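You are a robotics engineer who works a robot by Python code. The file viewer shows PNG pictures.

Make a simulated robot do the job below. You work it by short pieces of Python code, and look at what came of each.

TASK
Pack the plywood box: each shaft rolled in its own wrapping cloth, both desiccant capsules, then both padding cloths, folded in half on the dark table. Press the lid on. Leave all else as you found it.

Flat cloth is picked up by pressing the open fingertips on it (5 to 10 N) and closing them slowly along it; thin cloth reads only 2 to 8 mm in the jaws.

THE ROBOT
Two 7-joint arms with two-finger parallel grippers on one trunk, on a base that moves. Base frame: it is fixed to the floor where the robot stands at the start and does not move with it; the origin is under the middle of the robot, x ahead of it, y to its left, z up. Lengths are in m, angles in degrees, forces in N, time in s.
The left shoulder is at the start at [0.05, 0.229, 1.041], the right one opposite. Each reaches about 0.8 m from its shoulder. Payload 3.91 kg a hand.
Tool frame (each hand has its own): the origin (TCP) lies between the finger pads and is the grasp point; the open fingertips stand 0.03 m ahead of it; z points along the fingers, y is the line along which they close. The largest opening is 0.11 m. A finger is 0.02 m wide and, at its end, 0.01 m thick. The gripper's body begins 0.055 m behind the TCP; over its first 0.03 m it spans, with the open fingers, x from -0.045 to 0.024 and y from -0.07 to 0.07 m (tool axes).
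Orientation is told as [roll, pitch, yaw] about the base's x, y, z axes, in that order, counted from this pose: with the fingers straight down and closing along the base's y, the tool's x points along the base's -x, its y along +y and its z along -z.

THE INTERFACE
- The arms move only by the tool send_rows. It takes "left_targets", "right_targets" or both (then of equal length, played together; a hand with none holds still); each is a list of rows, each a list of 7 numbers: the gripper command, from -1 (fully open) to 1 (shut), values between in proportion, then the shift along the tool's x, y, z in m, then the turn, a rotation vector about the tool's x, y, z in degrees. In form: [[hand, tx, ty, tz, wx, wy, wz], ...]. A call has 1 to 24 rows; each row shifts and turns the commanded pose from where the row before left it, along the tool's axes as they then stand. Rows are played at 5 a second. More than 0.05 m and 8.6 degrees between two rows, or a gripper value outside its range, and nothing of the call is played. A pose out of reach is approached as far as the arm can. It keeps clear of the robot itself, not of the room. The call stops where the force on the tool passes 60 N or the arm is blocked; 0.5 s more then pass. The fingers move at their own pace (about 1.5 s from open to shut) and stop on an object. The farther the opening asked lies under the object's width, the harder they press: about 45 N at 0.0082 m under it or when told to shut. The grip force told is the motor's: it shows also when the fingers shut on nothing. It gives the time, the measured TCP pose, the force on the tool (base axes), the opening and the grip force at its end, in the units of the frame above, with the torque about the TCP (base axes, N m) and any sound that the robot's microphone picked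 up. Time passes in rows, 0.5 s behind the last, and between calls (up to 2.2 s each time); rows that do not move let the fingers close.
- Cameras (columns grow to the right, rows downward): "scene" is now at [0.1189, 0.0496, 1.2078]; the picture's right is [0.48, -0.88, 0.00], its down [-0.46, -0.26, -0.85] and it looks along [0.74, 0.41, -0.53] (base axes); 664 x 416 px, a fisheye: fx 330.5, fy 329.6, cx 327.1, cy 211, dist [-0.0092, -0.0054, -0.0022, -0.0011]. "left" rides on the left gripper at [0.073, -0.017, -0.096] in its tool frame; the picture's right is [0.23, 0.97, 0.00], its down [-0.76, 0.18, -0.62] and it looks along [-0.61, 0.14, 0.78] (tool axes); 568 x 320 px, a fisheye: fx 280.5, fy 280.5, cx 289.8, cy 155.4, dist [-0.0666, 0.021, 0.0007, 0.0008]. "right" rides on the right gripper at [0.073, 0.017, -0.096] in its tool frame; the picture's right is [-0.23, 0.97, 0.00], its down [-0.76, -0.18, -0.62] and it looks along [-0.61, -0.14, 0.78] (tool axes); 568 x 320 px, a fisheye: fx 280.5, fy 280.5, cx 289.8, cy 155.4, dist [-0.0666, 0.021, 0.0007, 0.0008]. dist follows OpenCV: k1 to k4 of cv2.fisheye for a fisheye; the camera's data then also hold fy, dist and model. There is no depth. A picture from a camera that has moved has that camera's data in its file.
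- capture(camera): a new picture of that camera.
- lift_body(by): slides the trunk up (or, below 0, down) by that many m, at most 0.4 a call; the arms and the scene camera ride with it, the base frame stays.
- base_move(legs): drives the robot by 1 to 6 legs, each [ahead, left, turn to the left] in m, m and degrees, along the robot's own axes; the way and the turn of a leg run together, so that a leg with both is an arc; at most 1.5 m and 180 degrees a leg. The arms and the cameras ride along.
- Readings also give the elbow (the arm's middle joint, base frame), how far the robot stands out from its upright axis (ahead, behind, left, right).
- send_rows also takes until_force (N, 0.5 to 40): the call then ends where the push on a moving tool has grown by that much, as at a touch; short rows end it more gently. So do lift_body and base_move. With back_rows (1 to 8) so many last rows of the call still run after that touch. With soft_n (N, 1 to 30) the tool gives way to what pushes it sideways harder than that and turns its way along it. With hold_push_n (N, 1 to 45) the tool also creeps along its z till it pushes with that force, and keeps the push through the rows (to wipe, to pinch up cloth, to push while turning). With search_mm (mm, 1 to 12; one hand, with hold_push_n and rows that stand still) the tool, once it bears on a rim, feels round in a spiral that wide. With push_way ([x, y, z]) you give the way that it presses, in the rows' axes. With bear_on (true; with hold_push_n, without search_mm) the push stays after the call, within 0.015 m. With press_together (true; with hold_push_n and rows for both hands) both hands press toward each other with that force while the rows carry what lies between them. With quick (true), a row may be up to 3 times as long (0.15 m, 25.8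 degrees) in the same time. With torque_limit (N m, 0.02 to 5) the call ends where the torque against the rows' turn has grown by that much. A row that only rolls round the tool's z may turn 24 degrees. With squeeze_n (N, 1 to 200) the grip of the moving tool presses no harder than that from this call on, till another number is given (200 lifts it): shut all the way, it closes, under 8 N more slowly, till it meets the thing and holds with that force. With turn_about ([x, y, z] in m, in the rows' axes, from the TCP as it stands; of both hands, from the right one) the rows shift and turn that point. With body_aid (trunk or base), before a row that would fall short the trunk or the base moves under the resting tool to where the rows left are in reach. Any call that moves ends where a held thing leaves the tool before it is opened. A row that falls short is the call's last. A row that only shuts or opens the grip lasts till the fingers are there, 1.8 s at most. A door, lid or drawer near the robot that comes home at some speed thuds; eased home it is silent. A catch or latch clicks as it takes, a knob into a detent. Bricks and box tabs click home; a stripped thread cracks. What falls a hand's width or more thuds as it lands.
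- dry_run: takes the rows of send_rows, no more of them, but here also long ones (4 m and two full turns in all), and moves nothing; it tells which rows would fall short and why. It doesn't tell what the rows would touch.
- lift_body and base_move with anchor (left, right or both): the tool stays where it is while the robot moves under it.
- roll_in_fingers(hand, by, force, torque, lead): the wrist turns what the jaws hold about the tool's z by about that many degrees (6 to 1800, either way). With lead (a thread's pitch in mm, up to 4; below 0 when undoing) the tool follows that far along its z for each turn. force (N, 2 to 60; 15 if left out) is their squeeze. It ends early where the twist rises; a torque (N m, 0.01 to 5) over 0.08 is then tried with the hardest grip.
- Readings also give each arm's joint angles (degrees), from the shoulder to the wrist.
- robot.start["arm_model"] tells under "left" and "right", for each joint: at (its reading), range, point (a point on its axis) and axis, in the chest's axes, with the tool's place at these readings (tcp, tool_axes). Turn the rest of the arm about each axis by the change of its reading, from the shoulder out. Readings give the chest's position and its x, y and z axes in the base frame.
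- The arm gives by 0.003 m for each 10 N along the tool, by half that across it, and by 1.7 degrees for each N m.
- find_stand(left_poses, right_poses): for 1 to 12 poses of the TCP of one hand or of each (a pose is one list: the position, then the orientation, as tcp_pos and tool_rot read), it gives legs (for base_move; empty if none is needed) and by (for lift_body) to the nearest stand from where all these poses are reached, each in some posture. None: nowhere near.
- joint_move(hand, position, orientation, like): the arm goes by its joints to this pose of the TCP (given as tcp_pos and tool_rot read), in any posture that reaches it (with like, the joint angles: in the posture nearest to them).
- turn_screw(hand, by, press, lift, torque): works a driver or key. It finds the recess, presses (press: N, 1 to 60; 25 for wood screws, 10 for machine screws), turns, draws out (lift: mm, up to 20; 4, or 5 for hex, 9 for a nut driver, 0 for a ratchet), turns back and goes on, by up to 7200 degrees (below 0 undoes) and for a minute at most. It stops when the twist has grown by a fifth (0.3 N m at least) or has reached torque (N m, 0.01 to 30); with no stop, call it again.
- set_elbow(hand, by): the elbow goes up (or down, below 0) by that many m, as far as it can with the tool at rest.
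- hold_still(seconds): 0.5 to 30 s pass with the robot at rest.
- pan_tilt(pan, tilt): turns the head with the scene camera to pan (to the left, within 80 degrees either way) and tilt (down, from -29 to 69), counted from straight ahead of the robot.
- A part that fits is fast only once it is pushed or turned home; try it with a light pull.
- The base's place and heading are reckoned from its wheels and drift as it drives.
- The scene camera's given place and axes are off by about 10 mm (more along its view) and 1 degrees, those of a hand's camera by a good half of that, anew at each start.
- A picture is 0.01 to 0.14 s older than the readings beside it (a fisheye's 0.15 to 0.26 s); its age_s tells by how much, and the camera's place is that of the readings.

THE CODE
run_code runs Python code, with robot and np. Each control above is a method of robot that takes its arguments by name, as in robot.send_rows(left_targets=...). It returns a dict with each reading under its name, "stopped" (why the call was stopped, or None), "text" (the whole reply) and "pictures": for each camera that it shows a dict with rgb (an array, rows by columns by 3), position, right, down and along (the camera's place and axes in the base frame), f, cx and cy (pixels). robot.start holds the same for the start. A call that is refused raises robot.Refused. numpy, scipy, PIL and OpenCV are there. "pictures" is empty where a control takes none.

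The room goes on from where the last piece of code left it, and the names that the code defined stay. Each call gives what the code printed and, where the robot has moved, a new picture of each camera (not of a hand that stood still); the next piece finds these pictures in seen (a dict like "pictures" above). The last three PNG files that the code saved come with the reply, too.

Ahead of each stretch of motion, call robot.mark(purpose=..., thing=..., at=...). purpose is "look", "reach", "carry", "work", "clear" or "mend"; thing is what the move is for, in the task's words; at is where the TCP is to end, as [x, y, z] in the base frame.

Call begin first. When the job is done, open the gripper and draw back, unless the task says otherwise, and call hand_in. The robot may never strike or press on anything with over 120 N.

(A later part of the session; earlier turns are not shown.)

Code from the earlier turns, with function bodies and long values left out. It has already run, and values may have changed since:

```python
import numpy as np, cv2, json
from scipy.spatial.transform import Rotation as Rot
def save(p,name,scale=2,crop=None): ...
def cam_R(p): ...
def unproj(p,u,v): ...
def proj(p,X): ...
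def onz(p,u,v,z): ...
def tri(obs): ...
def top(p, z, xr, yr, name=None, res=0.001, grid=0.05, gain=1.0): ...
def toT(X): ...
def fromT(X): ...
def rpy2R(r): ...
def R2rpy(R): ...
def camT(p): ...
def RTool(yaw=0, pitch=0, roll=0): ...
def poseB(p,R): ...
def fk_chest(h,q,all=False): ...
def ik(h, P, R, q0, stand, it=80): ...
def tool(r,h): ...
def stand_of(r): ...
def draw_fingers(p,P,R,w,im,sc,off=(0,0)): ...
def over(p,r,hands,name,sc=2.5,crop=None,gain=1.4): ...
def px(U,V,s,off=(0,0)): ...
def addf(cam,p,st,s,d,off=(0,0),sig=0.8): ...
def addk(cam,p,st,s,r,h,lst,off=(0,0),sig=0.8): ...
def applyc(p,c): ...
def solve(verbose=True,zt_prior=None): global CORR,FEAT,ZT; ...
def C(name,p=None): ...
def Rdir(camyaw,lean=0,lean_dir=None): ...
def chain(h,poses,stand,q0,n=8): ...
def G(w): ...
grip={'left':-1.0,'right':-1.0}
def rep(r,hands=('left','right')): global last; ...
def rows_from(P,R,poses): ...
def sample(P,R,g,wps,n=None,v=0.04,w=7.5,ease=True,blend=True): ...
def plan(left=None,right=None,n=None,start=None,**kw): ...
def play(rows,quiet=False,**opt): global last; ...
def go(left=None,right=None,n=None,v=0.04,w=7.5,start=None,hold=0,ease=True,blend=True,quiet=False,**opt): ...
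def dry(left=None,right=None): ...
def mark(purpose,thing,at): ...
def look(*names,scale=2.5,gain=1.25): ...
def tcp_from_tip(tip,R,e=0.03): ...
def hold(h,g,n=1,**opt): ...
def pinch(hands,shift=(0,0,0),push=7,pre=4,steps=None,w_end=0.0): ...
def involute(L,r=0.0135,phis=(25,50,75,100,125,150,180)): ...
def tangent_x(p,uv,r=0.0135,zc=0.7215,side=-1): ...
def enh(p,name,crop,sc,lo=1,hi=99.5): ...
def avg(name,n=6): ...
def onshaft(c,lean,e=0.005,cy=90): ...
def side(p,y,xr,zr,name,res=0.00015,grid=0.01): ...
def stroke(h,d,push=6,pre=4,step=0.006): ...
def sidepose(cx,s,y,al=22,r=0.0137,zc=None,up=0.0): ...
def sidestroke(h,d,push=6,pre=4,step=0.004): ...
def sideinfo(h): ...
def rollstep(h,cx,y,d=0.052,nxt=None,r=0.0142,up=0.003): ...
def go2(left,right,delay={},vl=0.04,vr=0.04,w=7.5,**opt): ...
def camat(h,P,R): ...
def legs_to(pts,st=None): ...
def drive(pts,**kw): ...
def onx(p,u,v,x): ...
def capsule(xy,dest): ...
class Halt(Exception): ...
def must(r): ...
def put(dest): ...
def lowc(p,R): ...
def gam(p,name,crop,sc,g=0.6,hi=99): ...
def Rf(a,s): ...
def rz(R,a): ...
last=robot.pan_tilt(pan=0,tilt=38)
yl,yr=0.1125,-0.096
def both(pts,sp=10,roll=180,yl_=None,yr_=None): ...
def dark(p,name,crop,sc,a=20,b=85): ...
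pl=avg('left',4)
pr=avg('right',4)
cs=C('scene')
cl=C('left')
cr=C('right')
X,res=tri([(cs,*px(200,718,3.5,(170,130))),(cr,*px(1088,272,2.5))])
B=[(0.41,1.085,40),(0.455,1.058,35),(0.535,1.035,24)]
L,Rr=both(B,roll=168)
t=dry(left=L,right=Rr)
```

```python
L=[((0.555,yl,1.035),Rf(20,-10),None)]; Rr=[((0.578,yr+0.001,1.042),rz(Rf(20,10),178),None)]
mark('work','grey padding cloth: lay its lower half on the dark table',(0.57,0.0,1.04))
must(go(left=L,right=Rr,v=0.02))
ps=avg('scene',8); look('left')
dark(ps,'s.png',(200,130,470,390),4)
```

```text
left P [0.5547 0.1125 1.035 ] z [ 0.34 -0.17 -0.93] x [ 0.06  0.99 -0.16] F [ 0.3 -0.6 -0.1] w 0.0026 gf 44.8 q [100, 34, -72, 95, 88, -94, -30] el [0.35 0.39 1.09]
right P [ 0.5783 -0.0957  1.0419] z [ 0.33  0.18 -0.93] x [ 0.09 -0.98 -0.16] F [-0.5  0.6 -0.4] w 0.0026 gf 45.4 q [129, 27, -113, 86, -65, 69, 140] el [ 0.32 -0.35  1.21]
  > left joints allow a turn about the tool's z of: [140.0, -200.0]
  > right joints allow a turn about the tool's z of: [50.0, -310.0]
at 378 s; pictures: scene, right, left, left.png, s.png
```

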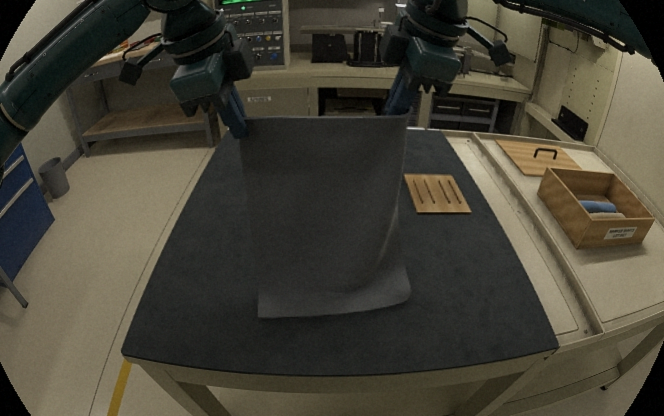

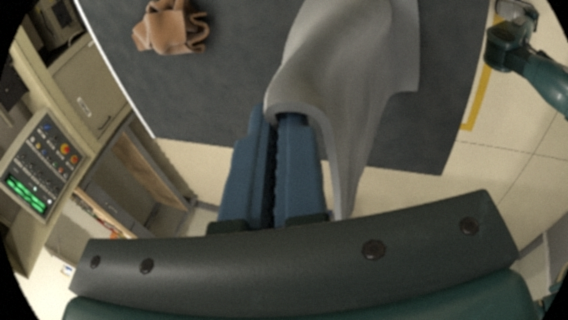

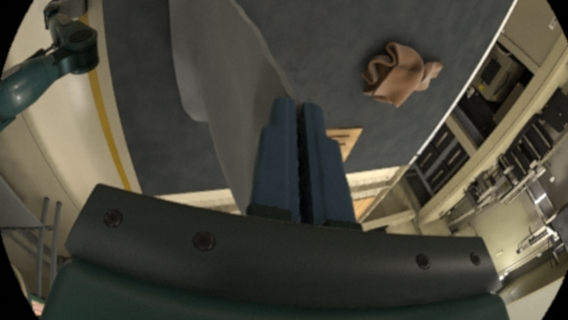

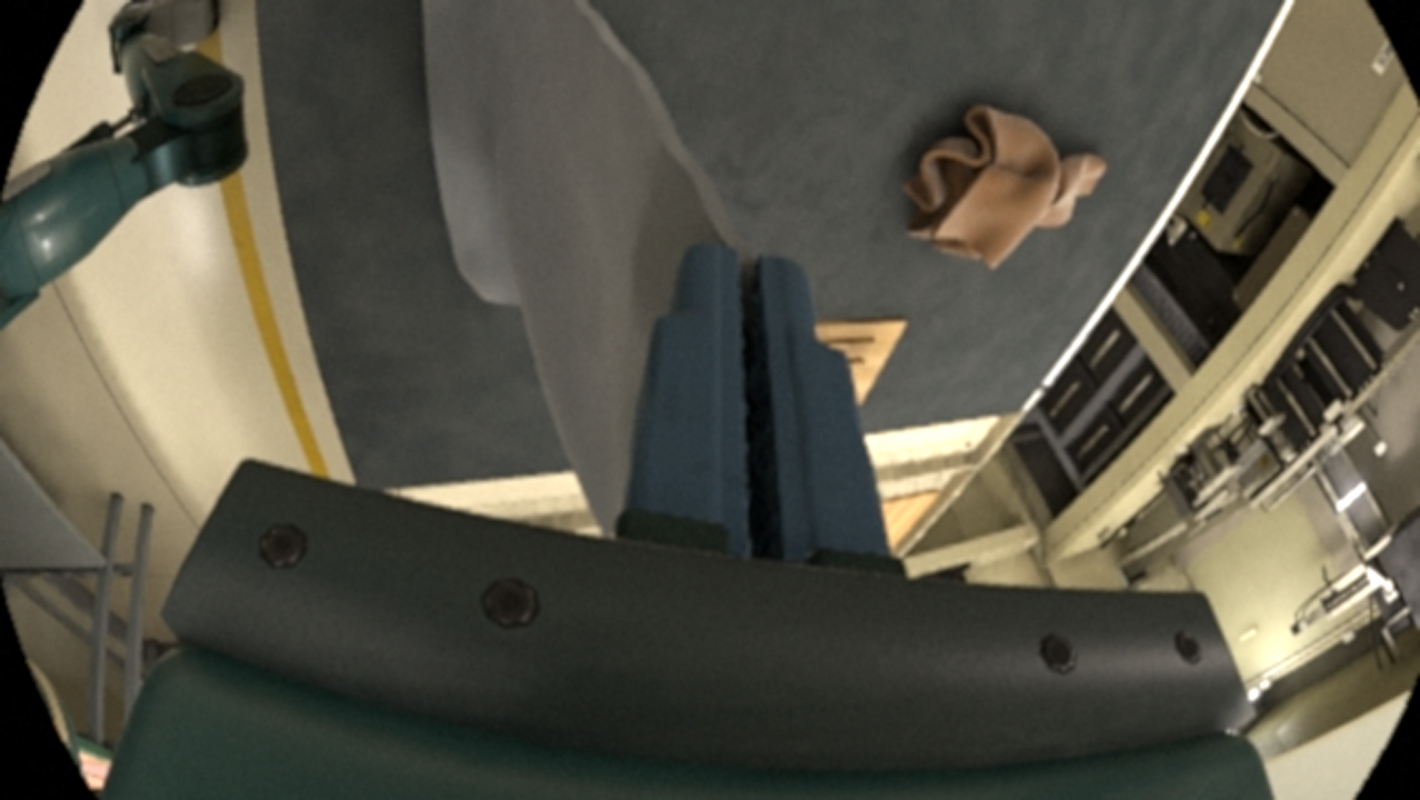

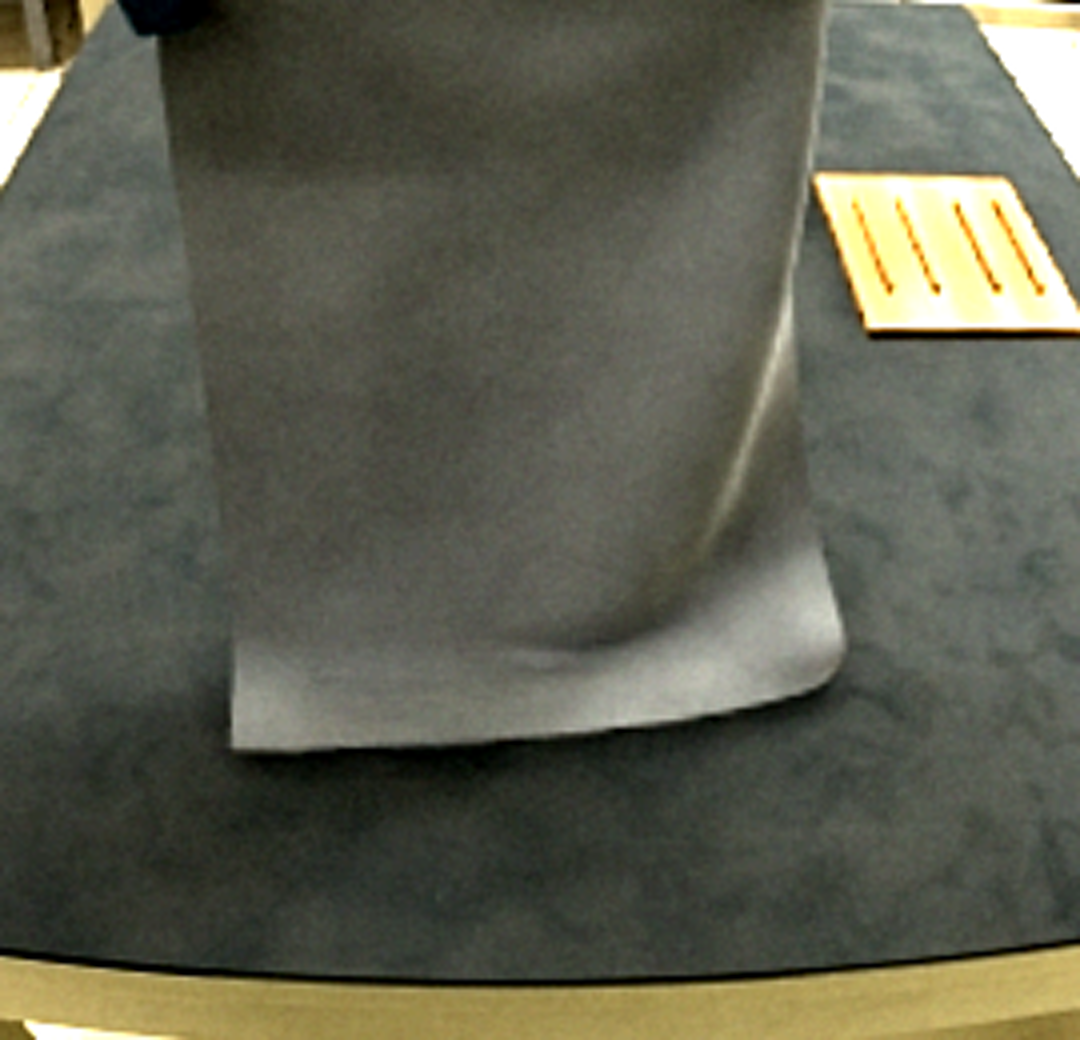

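```python
cs=C('scene')
a=onz(cs,*px(232,749,4,(200,130)),0.713); b=onz(cs,*px(700,718,4,(200,130)),0.713); c=onz(cs,*px(838,675,4,(200,130)),0.715)
print(a.round(3),b.round(3),c.round(3))
psi=np.degrees(np.arctan2(b[0]-a[0],a[1]-b[1])); print(psi)
def cloth_path(pts,org,psi,span=0.208,vl=-0.004,sp=10,roll=178):
    Rz=Rot.from_euler('z',psi,degrees=True).as_matrix(); o=np.array([org[0],org[1],0])
    L=[(o+Rz@np.array([u,vl,z]),Rz@Rf(a_,-sp),None) for u,z,a_ in pts]
    Rr=[(o+Rz@np.array([u,vl-span,z]),Rz@(rz(Rf(a_,sp),roll) if roll else Rf(a_,sp)),None) for u,z,a_ in pts]
    return L,Rr
B=[(0.125,0.975,16),(0.19,0.895,12)]
L,Rr=cloth_path(B,a,5.0); print([x[0].round(3) for x in L+Rr])
t=dry(left=L,right=Rr)
if 'every row' in t:
    mark('work','grey padding cloth: lay its lower half on the dark table',(L[-1][0]+Rr[-1][0])/2)
    must(go(left=L,right=Rr,v=0.025))
    ps=avg('scene',8); look('left','right')
    top(C('scene'),0.713,(0.42,0.74),(-0.19,0.19),'t.png',res=0.0004,grid=0.02,gain=2.6)
```

```text
[0.481 0.114 0.713] [ 0.497 -0.083  0.713] [ 0.516 -0.147  0.715]
4.655831839845459
[array([0.606, 0.121, 0.975]), array([0.671, 0.127, 0.895]), array([ 0.624, -0.086,  0.975]), array([ 0.689, -0.08 ,  0.895])]
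DRY: every row is in reach
left P [0.6711 0.1267 0.8947] z [ 0.22 -0.16 -0.96] x [-0.05  0.98 -0.18] F [-0.2 -1.  -0.1] w 0.0026 gf 44.9 q [88, 23, -79, 62, 83, -83, -47] el [0.38 0.33 1.03]
right P [ 0.6888 -0.081   0.8956] z [ 0.19  0.19 -0.96] x [ 0.15 -0.98 -0.16] F [-0.2  1.2 -0.6] w 0.0026 gf 44.5 q [103, 10, -113, 46, -63, 69, 114] el [ 0.39 -0.26  1.1 ]
  > left joints allow a turn about the tool's z of: [120.0, -220.0]
  > right joints allow a turn about the tool's z of: [60.0, -280.0]
at 381 s; pictures: scene, right, left, left.png, right.png, t.png
```

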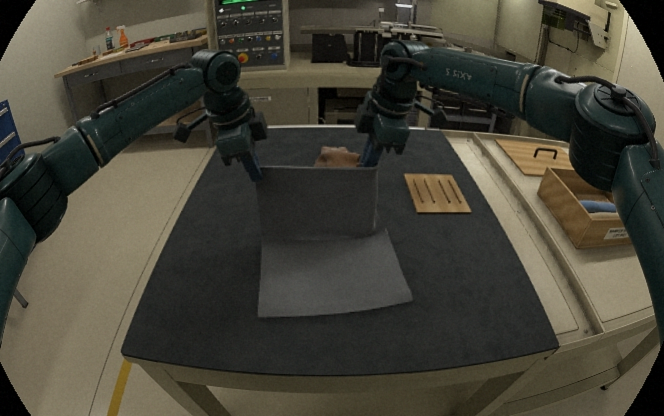

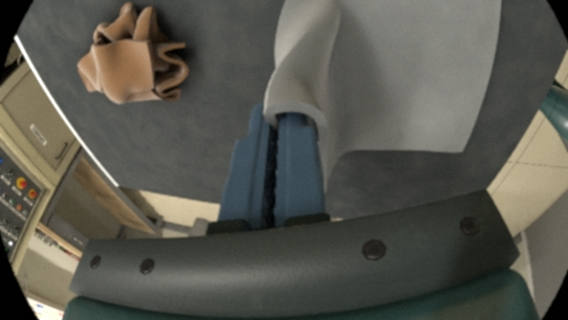

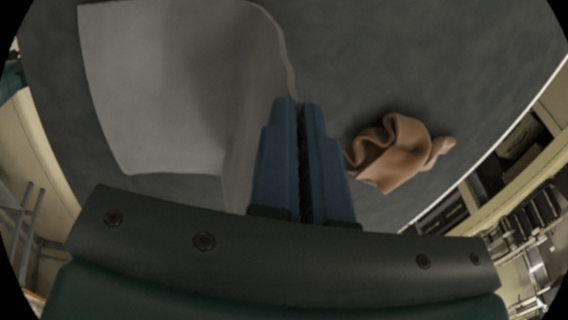

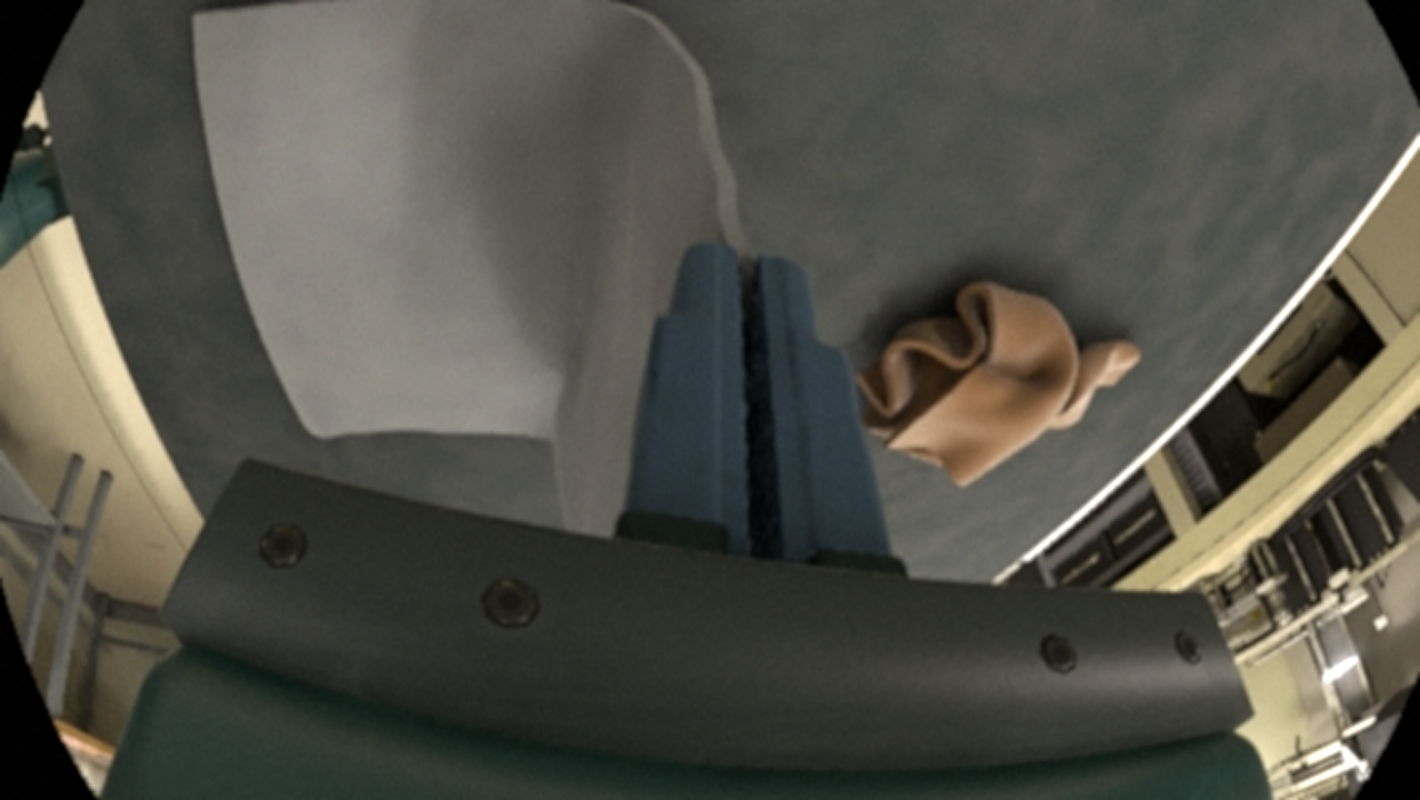

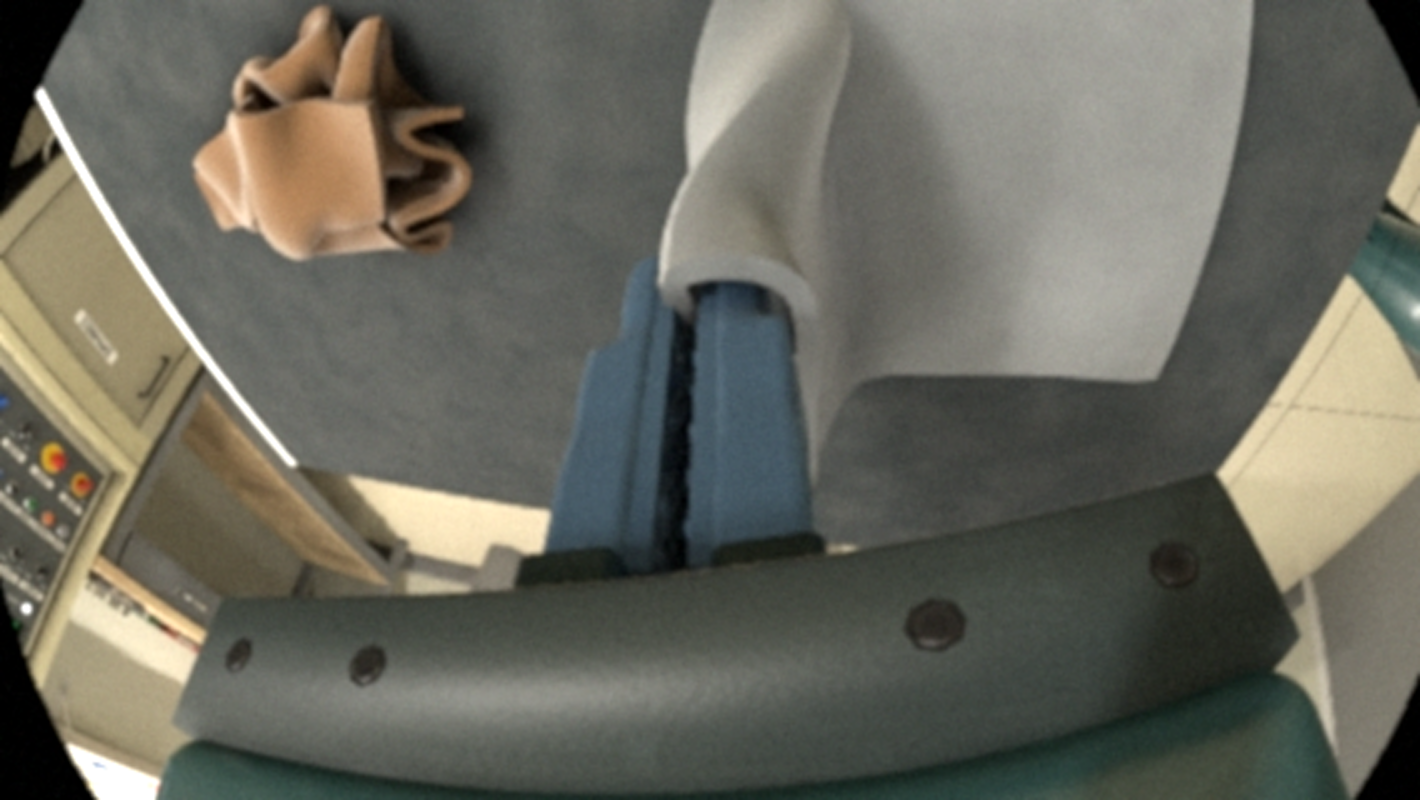

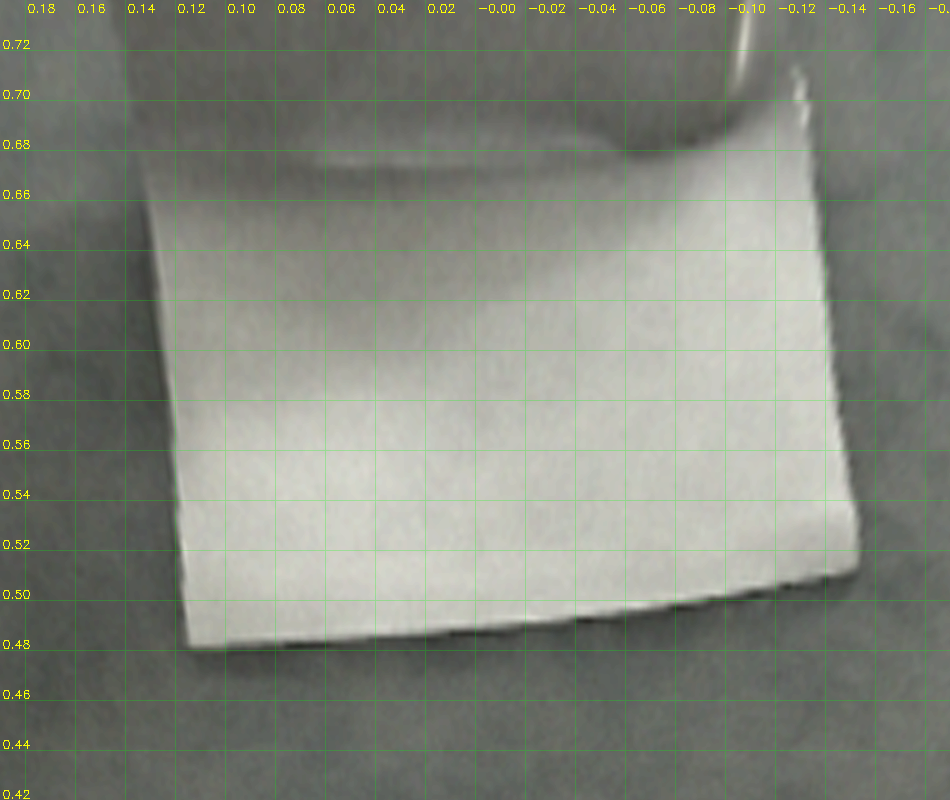

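```python
a=np.array([0.481,0.114,0.713])
Cc=[(0.125,0.865,20),(0.055,0.805,34),(0.006,0.755,42)]
L,Rr=cloth_path(Cc,a,6.0,span=0.207)
t=dry(left=L,right=Rr)
if 'every row' in t:
    mark('work','grey padding cloth: fold it in half',(L[-1][0]+Rr[-1][0])/2)
    must(go(left=L,right=Rr,v=0.025))
    ps=avg('scene',8); look('left','right')
    dark(ps,'s.png',(200,160,470,390),4,20,110)
```

```text
DRY: every row is in reach
left P [0.487  0.1106 0.7565] z [ 0.67 -0.1  -0.74] x [ 0.01  0.99 -0.13] F [ 0.3 -2.2 -0.3] w 0.0026 gf 45.0 q [69, 43, -97, 124, 22, -74, 6] el [0.32 0.42 0.95]
right P [ 0.5092 -0.0963  0.755 ] z [ 0.64  0.24 -0.73] x [ 0.25 -0.96 -0.11] F [-0.6  2.2 -0.2] w 0.0026 gf 45.0 q [71, 43, -98, 119, -154, 60, 172] el [ 0.32 -0.43  0.96]
  > left joints allow a turn about the tool's z of: [220.0, -240.0]
  > right joints allow a turn about the tool's z of: [40.0, -360.0]
at 384 s; pictures: scene, right, left, left.png, right.png, s.png
```

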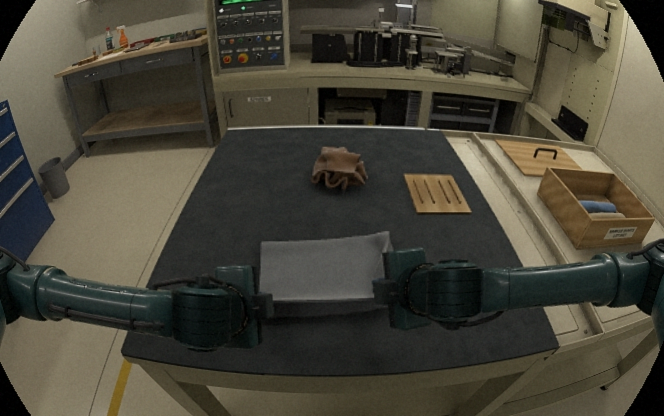

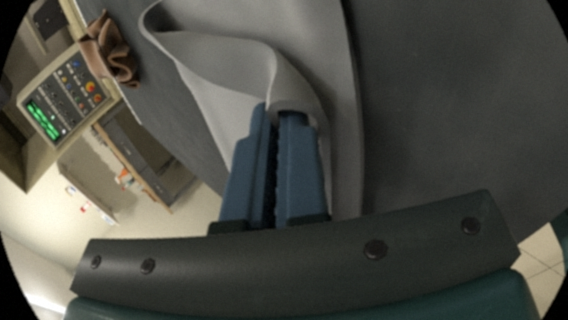

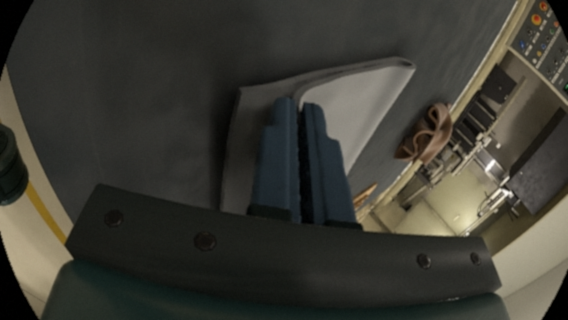

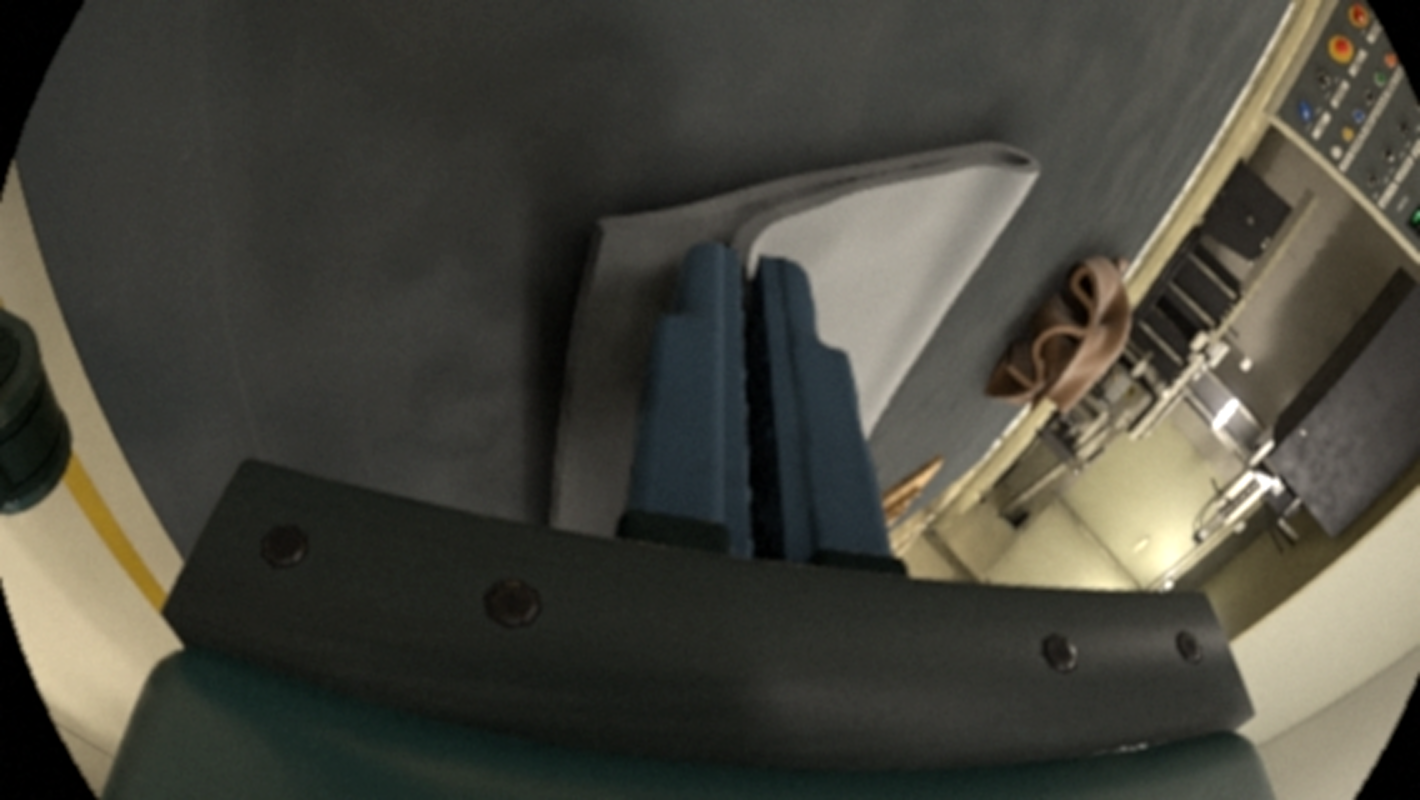

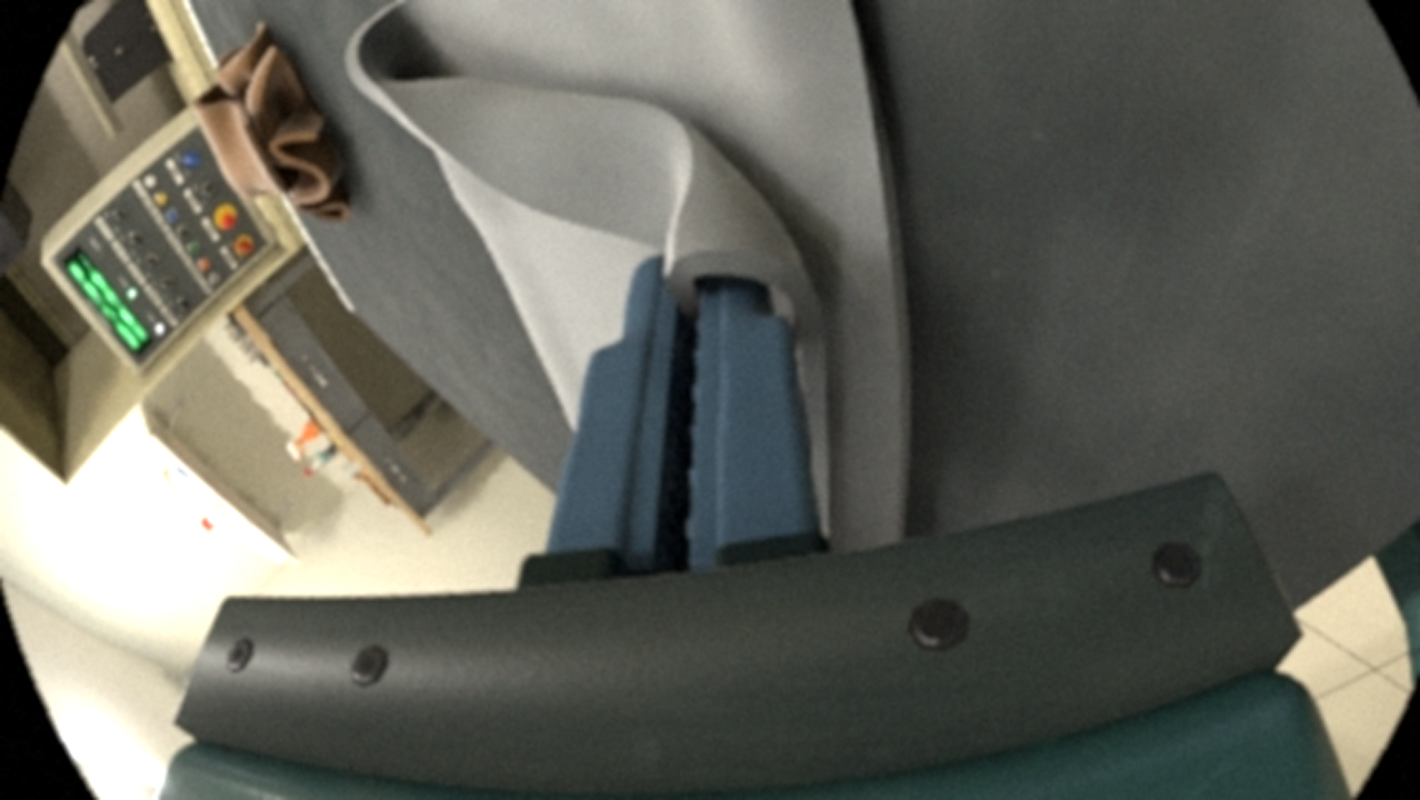

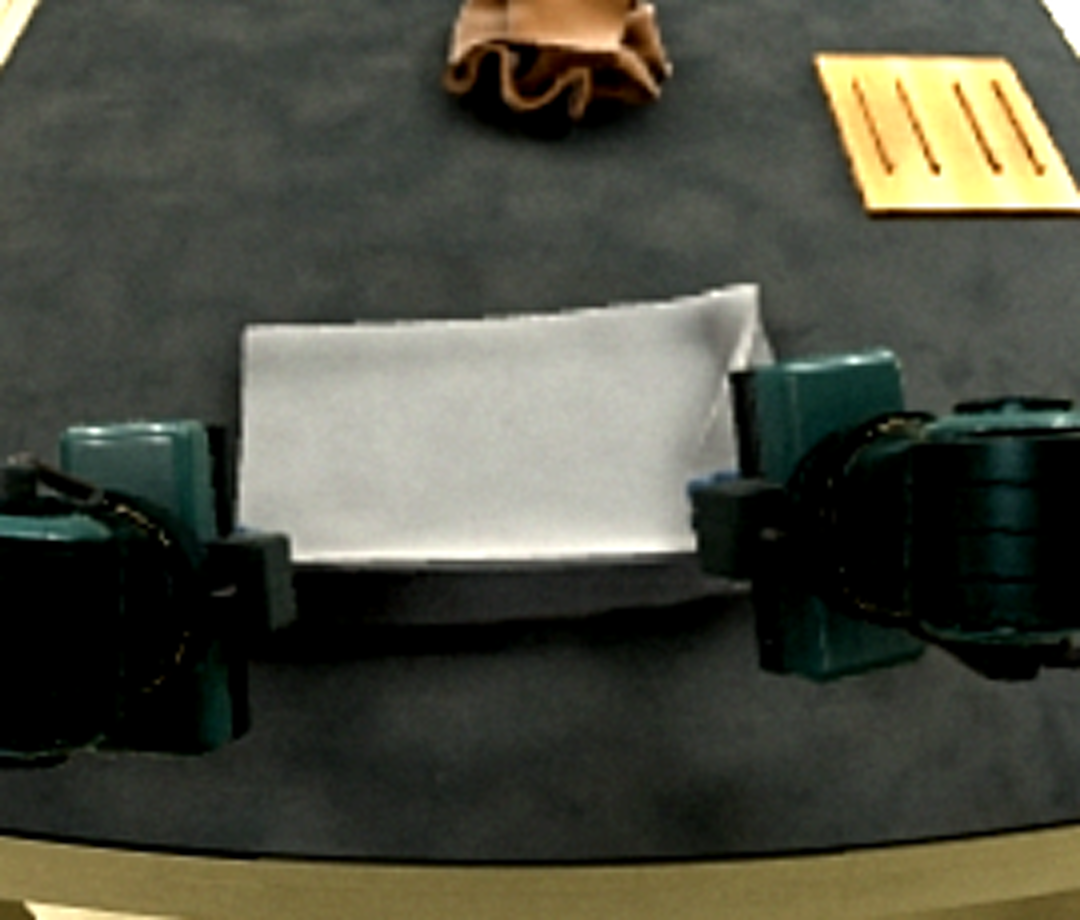

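```python
P,R=tool(last,'right'); vv=np.array([-np.sin(np.radians(6)),np.cos(np.radians(6)),0]); uu=np.array([vv[1],-vv[0],0])
W=[(P+0.004*uu-0.002*vv,None,G(0.02)),(P+0.009*uu-0.035*vv+[0,0,0.001],None,None),(P+0.009*uu-0.07*vv+[0,0,0.002],None,None)]
t=dry(right=W)
if 'every row' in t:
    mark('clear','grey padding cloth: let go and smooth its corner',W[-1][0])
    rows=rows_from(P,R,[(P+0.002*uu,R,G(0.02)),(W[0][0],R,G(0.02))])
    rows+=rows_from(W[0][0],R,[(W[0][0]+(W[2][0]-W[0][0])*s,R,G(0.02)) for s in (0.08,0.22,0.38,0.54,0.70,0.86,1.0)])
    must(play({'right':rows}))
    ps=avg('scene',8); look('right')
    dark(ps,'s.png',(200,160,470,390),4,20,110)
```

```text
DRY: every row is in reach
right P [ 0.525  -0.1644  0.7568] z [ 0.63  0.25 -0.73] x [ 0.25 -0.96 -0.11] F [-0.4  0.4  0. ] w 0.0197 gf 0.1 q [59, 54, -82, 118, -149, 54, 156] el [ 0.26 -0.47  0.94]
  > right joints allow a turn about the tool's z of: [80.0, -360.0]
at 386 s; pictures: scene, right, right.png, s.png
```

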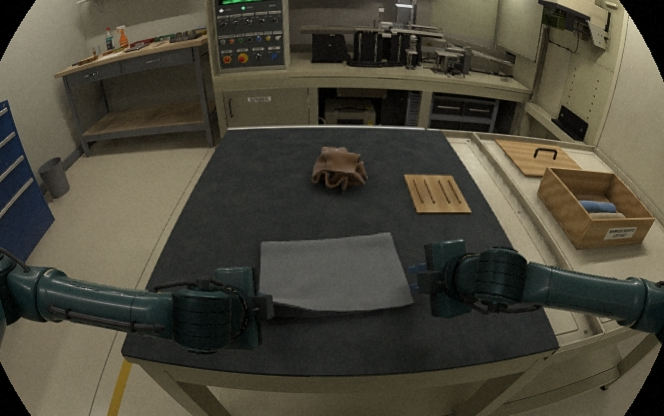

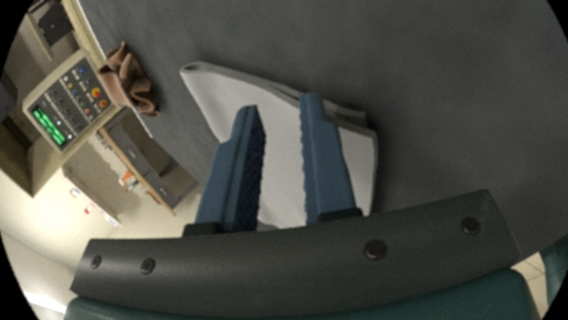

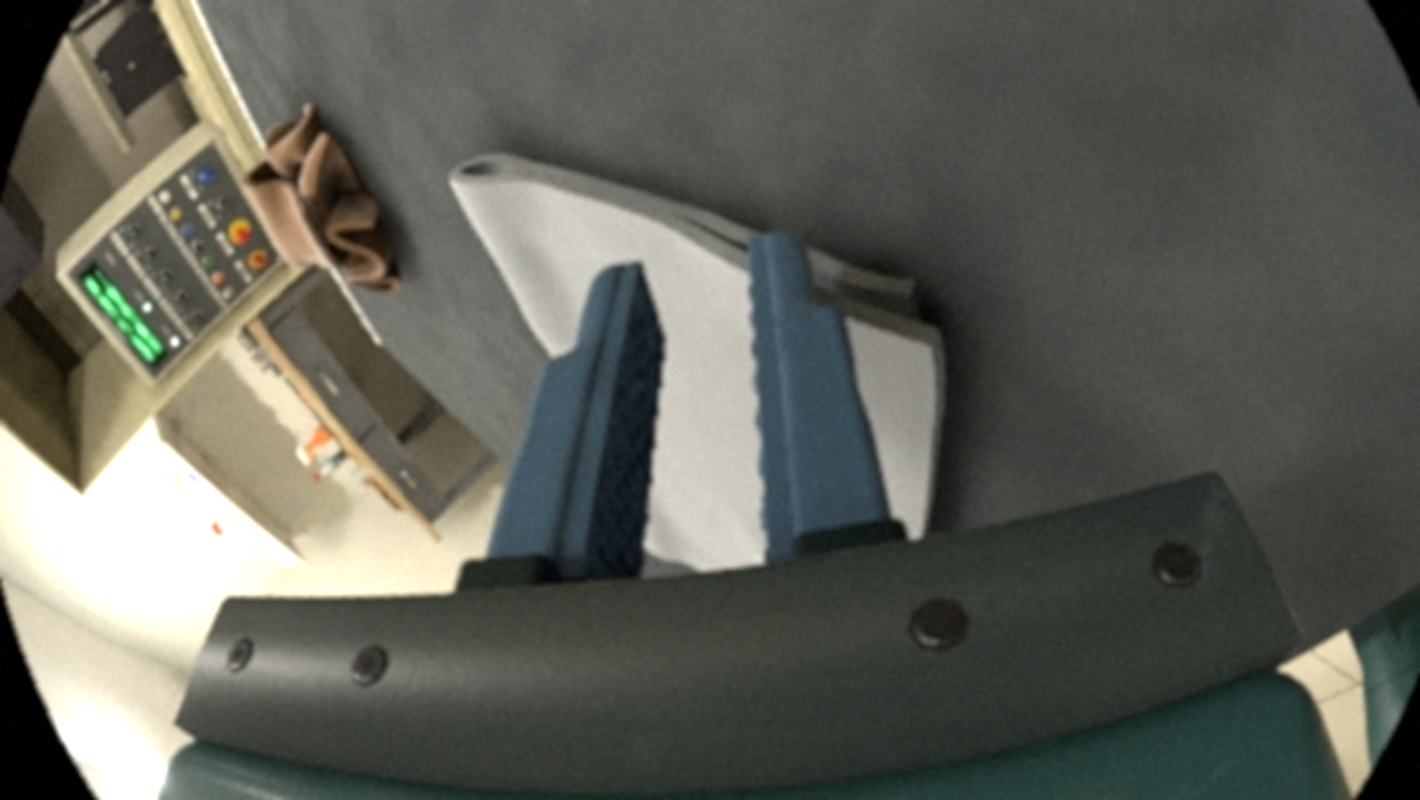

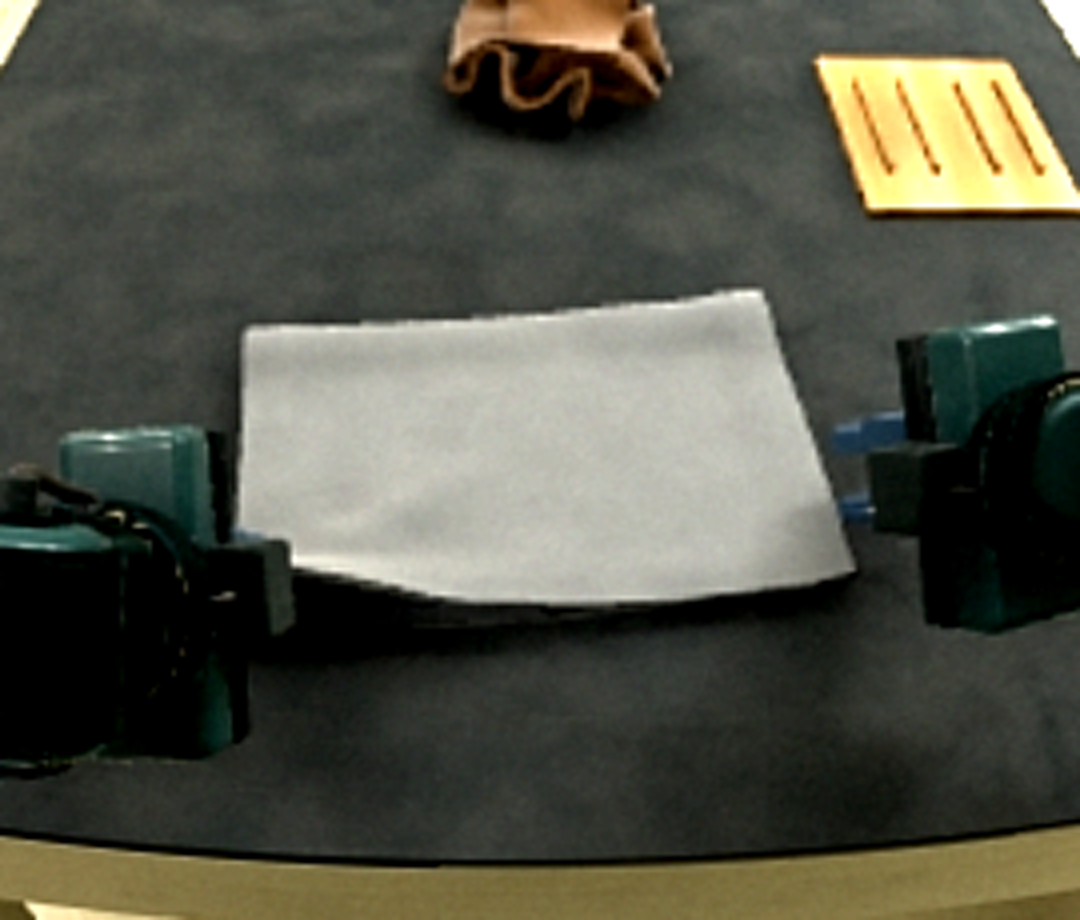

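```python
cs=C('scene'); cl=C('left'); cr=C('right')
nl,res=tri([(cs,*px(246,329,4,(200,160))),(cl,*px(1034,168,2.5))]); print(nl.round(3),res)
nr,res=tri([(cs,*px(760,294,4,(200,160))),(cr,*px(454,178,2.5))]); print(nr.round(3),res)
psi=np.degrees(np.arctan2(nr[0]-nl[0],nl[1]-nr[1])); print(psi)
Rz=Rot.from_euler('z',psi,degrees=True).as_matrix(); uu,vv=Rz[:,0],Rz[:,1]
pL=nl-0.028*vv-0.009*uu; pR=nr+0.028*vv-0.009*uu
RLp=Rz@Rf(0,-3); RRp=Rz@Rf(0,3)
P,R=tool(last,'left'); Pr,Rr_=tool(last,'right')
L=[(P+0.012*vv+[0,0,0.002],None,G(0.02)),(P+0.04*vv-0.01*uu+[0,0,0.015],None,None),(P+0.04*vv+0.05*uu+[0,0,0.07],Rz@Rf(22,-6),G(0.034)),([pL[0],pL[1],0.785],RLp,None),([pL[0],pL[1],0.74],RLp,None)]
Rr=[(Pr+[0.01,0,0.04],rz(Rz@Rf(32,8),165),G(0.034)),(Pr+[0.06,0.01,0.07],rz(Rz@Rf(18,6),85),None),([pR[0],pR[1],0.785],RRp,None),([pR[0],pR[1],0.738],RRp,None)]
dry(left=L); dry(right=Rr)
```

```text
[0.651 0.128 0.728] [array([0.1, 0.1]), array([ 0.4, -0.2])]
[ 0.678 -0.133  0.723] [array([-0.5,  1.1]), array([-2.7, -0. ])]
5.810303244043977
DRY: every row is in reach
DRY: every row is in reach
at 386 s; pictures: scene
```

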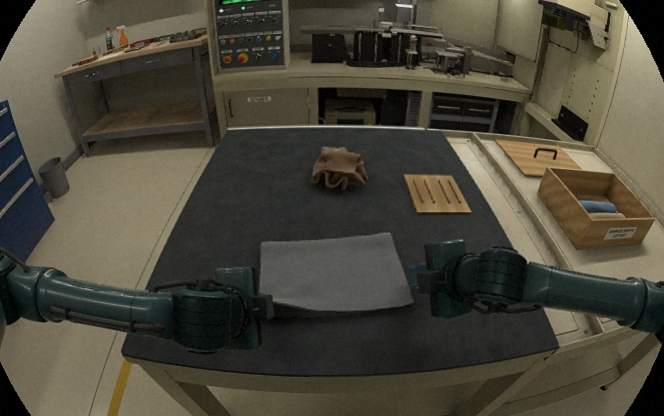

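```python
mark('reach','folded grey padding cloth: both ends of its fold',((pL[0]+pR[0])/2,(pL[1]+pR[1])/2,0.785))
rr=plan(right=Rr[:-1],v=0.035,w=8.2)['right']
g0=grip['left']; grip['left']=G(0.02)
rl=[[G(0.02),0,0,0,0,0,0]]*2+plan(left=L[:-1],n=len(rr)-2,v=0.035)['left']; grip['left']=g0
print(len(rl),len(rr))
must(play({'left':rl,'right':rr}))
ps=avg('scene',6); look('left','right')
top(C('scene'),0.717,(0.42,0.74),(-0.19,0.19),'t.png',res=0.0004,grid=0.02,gain=2.2)
```

```text
24 24
left P [0.6441 0.0989 0.7851] z [ 0.01 -0.05 -1.  ] x [-0.1   0.99 -0.05] F [ 0.2  0.2 -0.1] w 0.0336 gf 0.0 q [82, 13, -86, 51, 85, -84, -46] el [0.39 0.28 1.  ]
right P [ 0.6658 -0.1054  0.7849] z [-0.01  0.04 -1.  ] x [-0.1   0.99  0.05] F [-0.7  0.8 -0.3] w 0.0336 gf 0.1 q [84, 6, -92, 36, -89, 83, -66] el [ 0.4  -0.24  1.01]
  > left joints allow a turn about the tool's z of: [120.0, -220.0]
  > right joints allow a turn about the tool's z of: [240.0, -100.0]
at 391 s; pictures: scene, right, left, left.png, right.png, t.png
```

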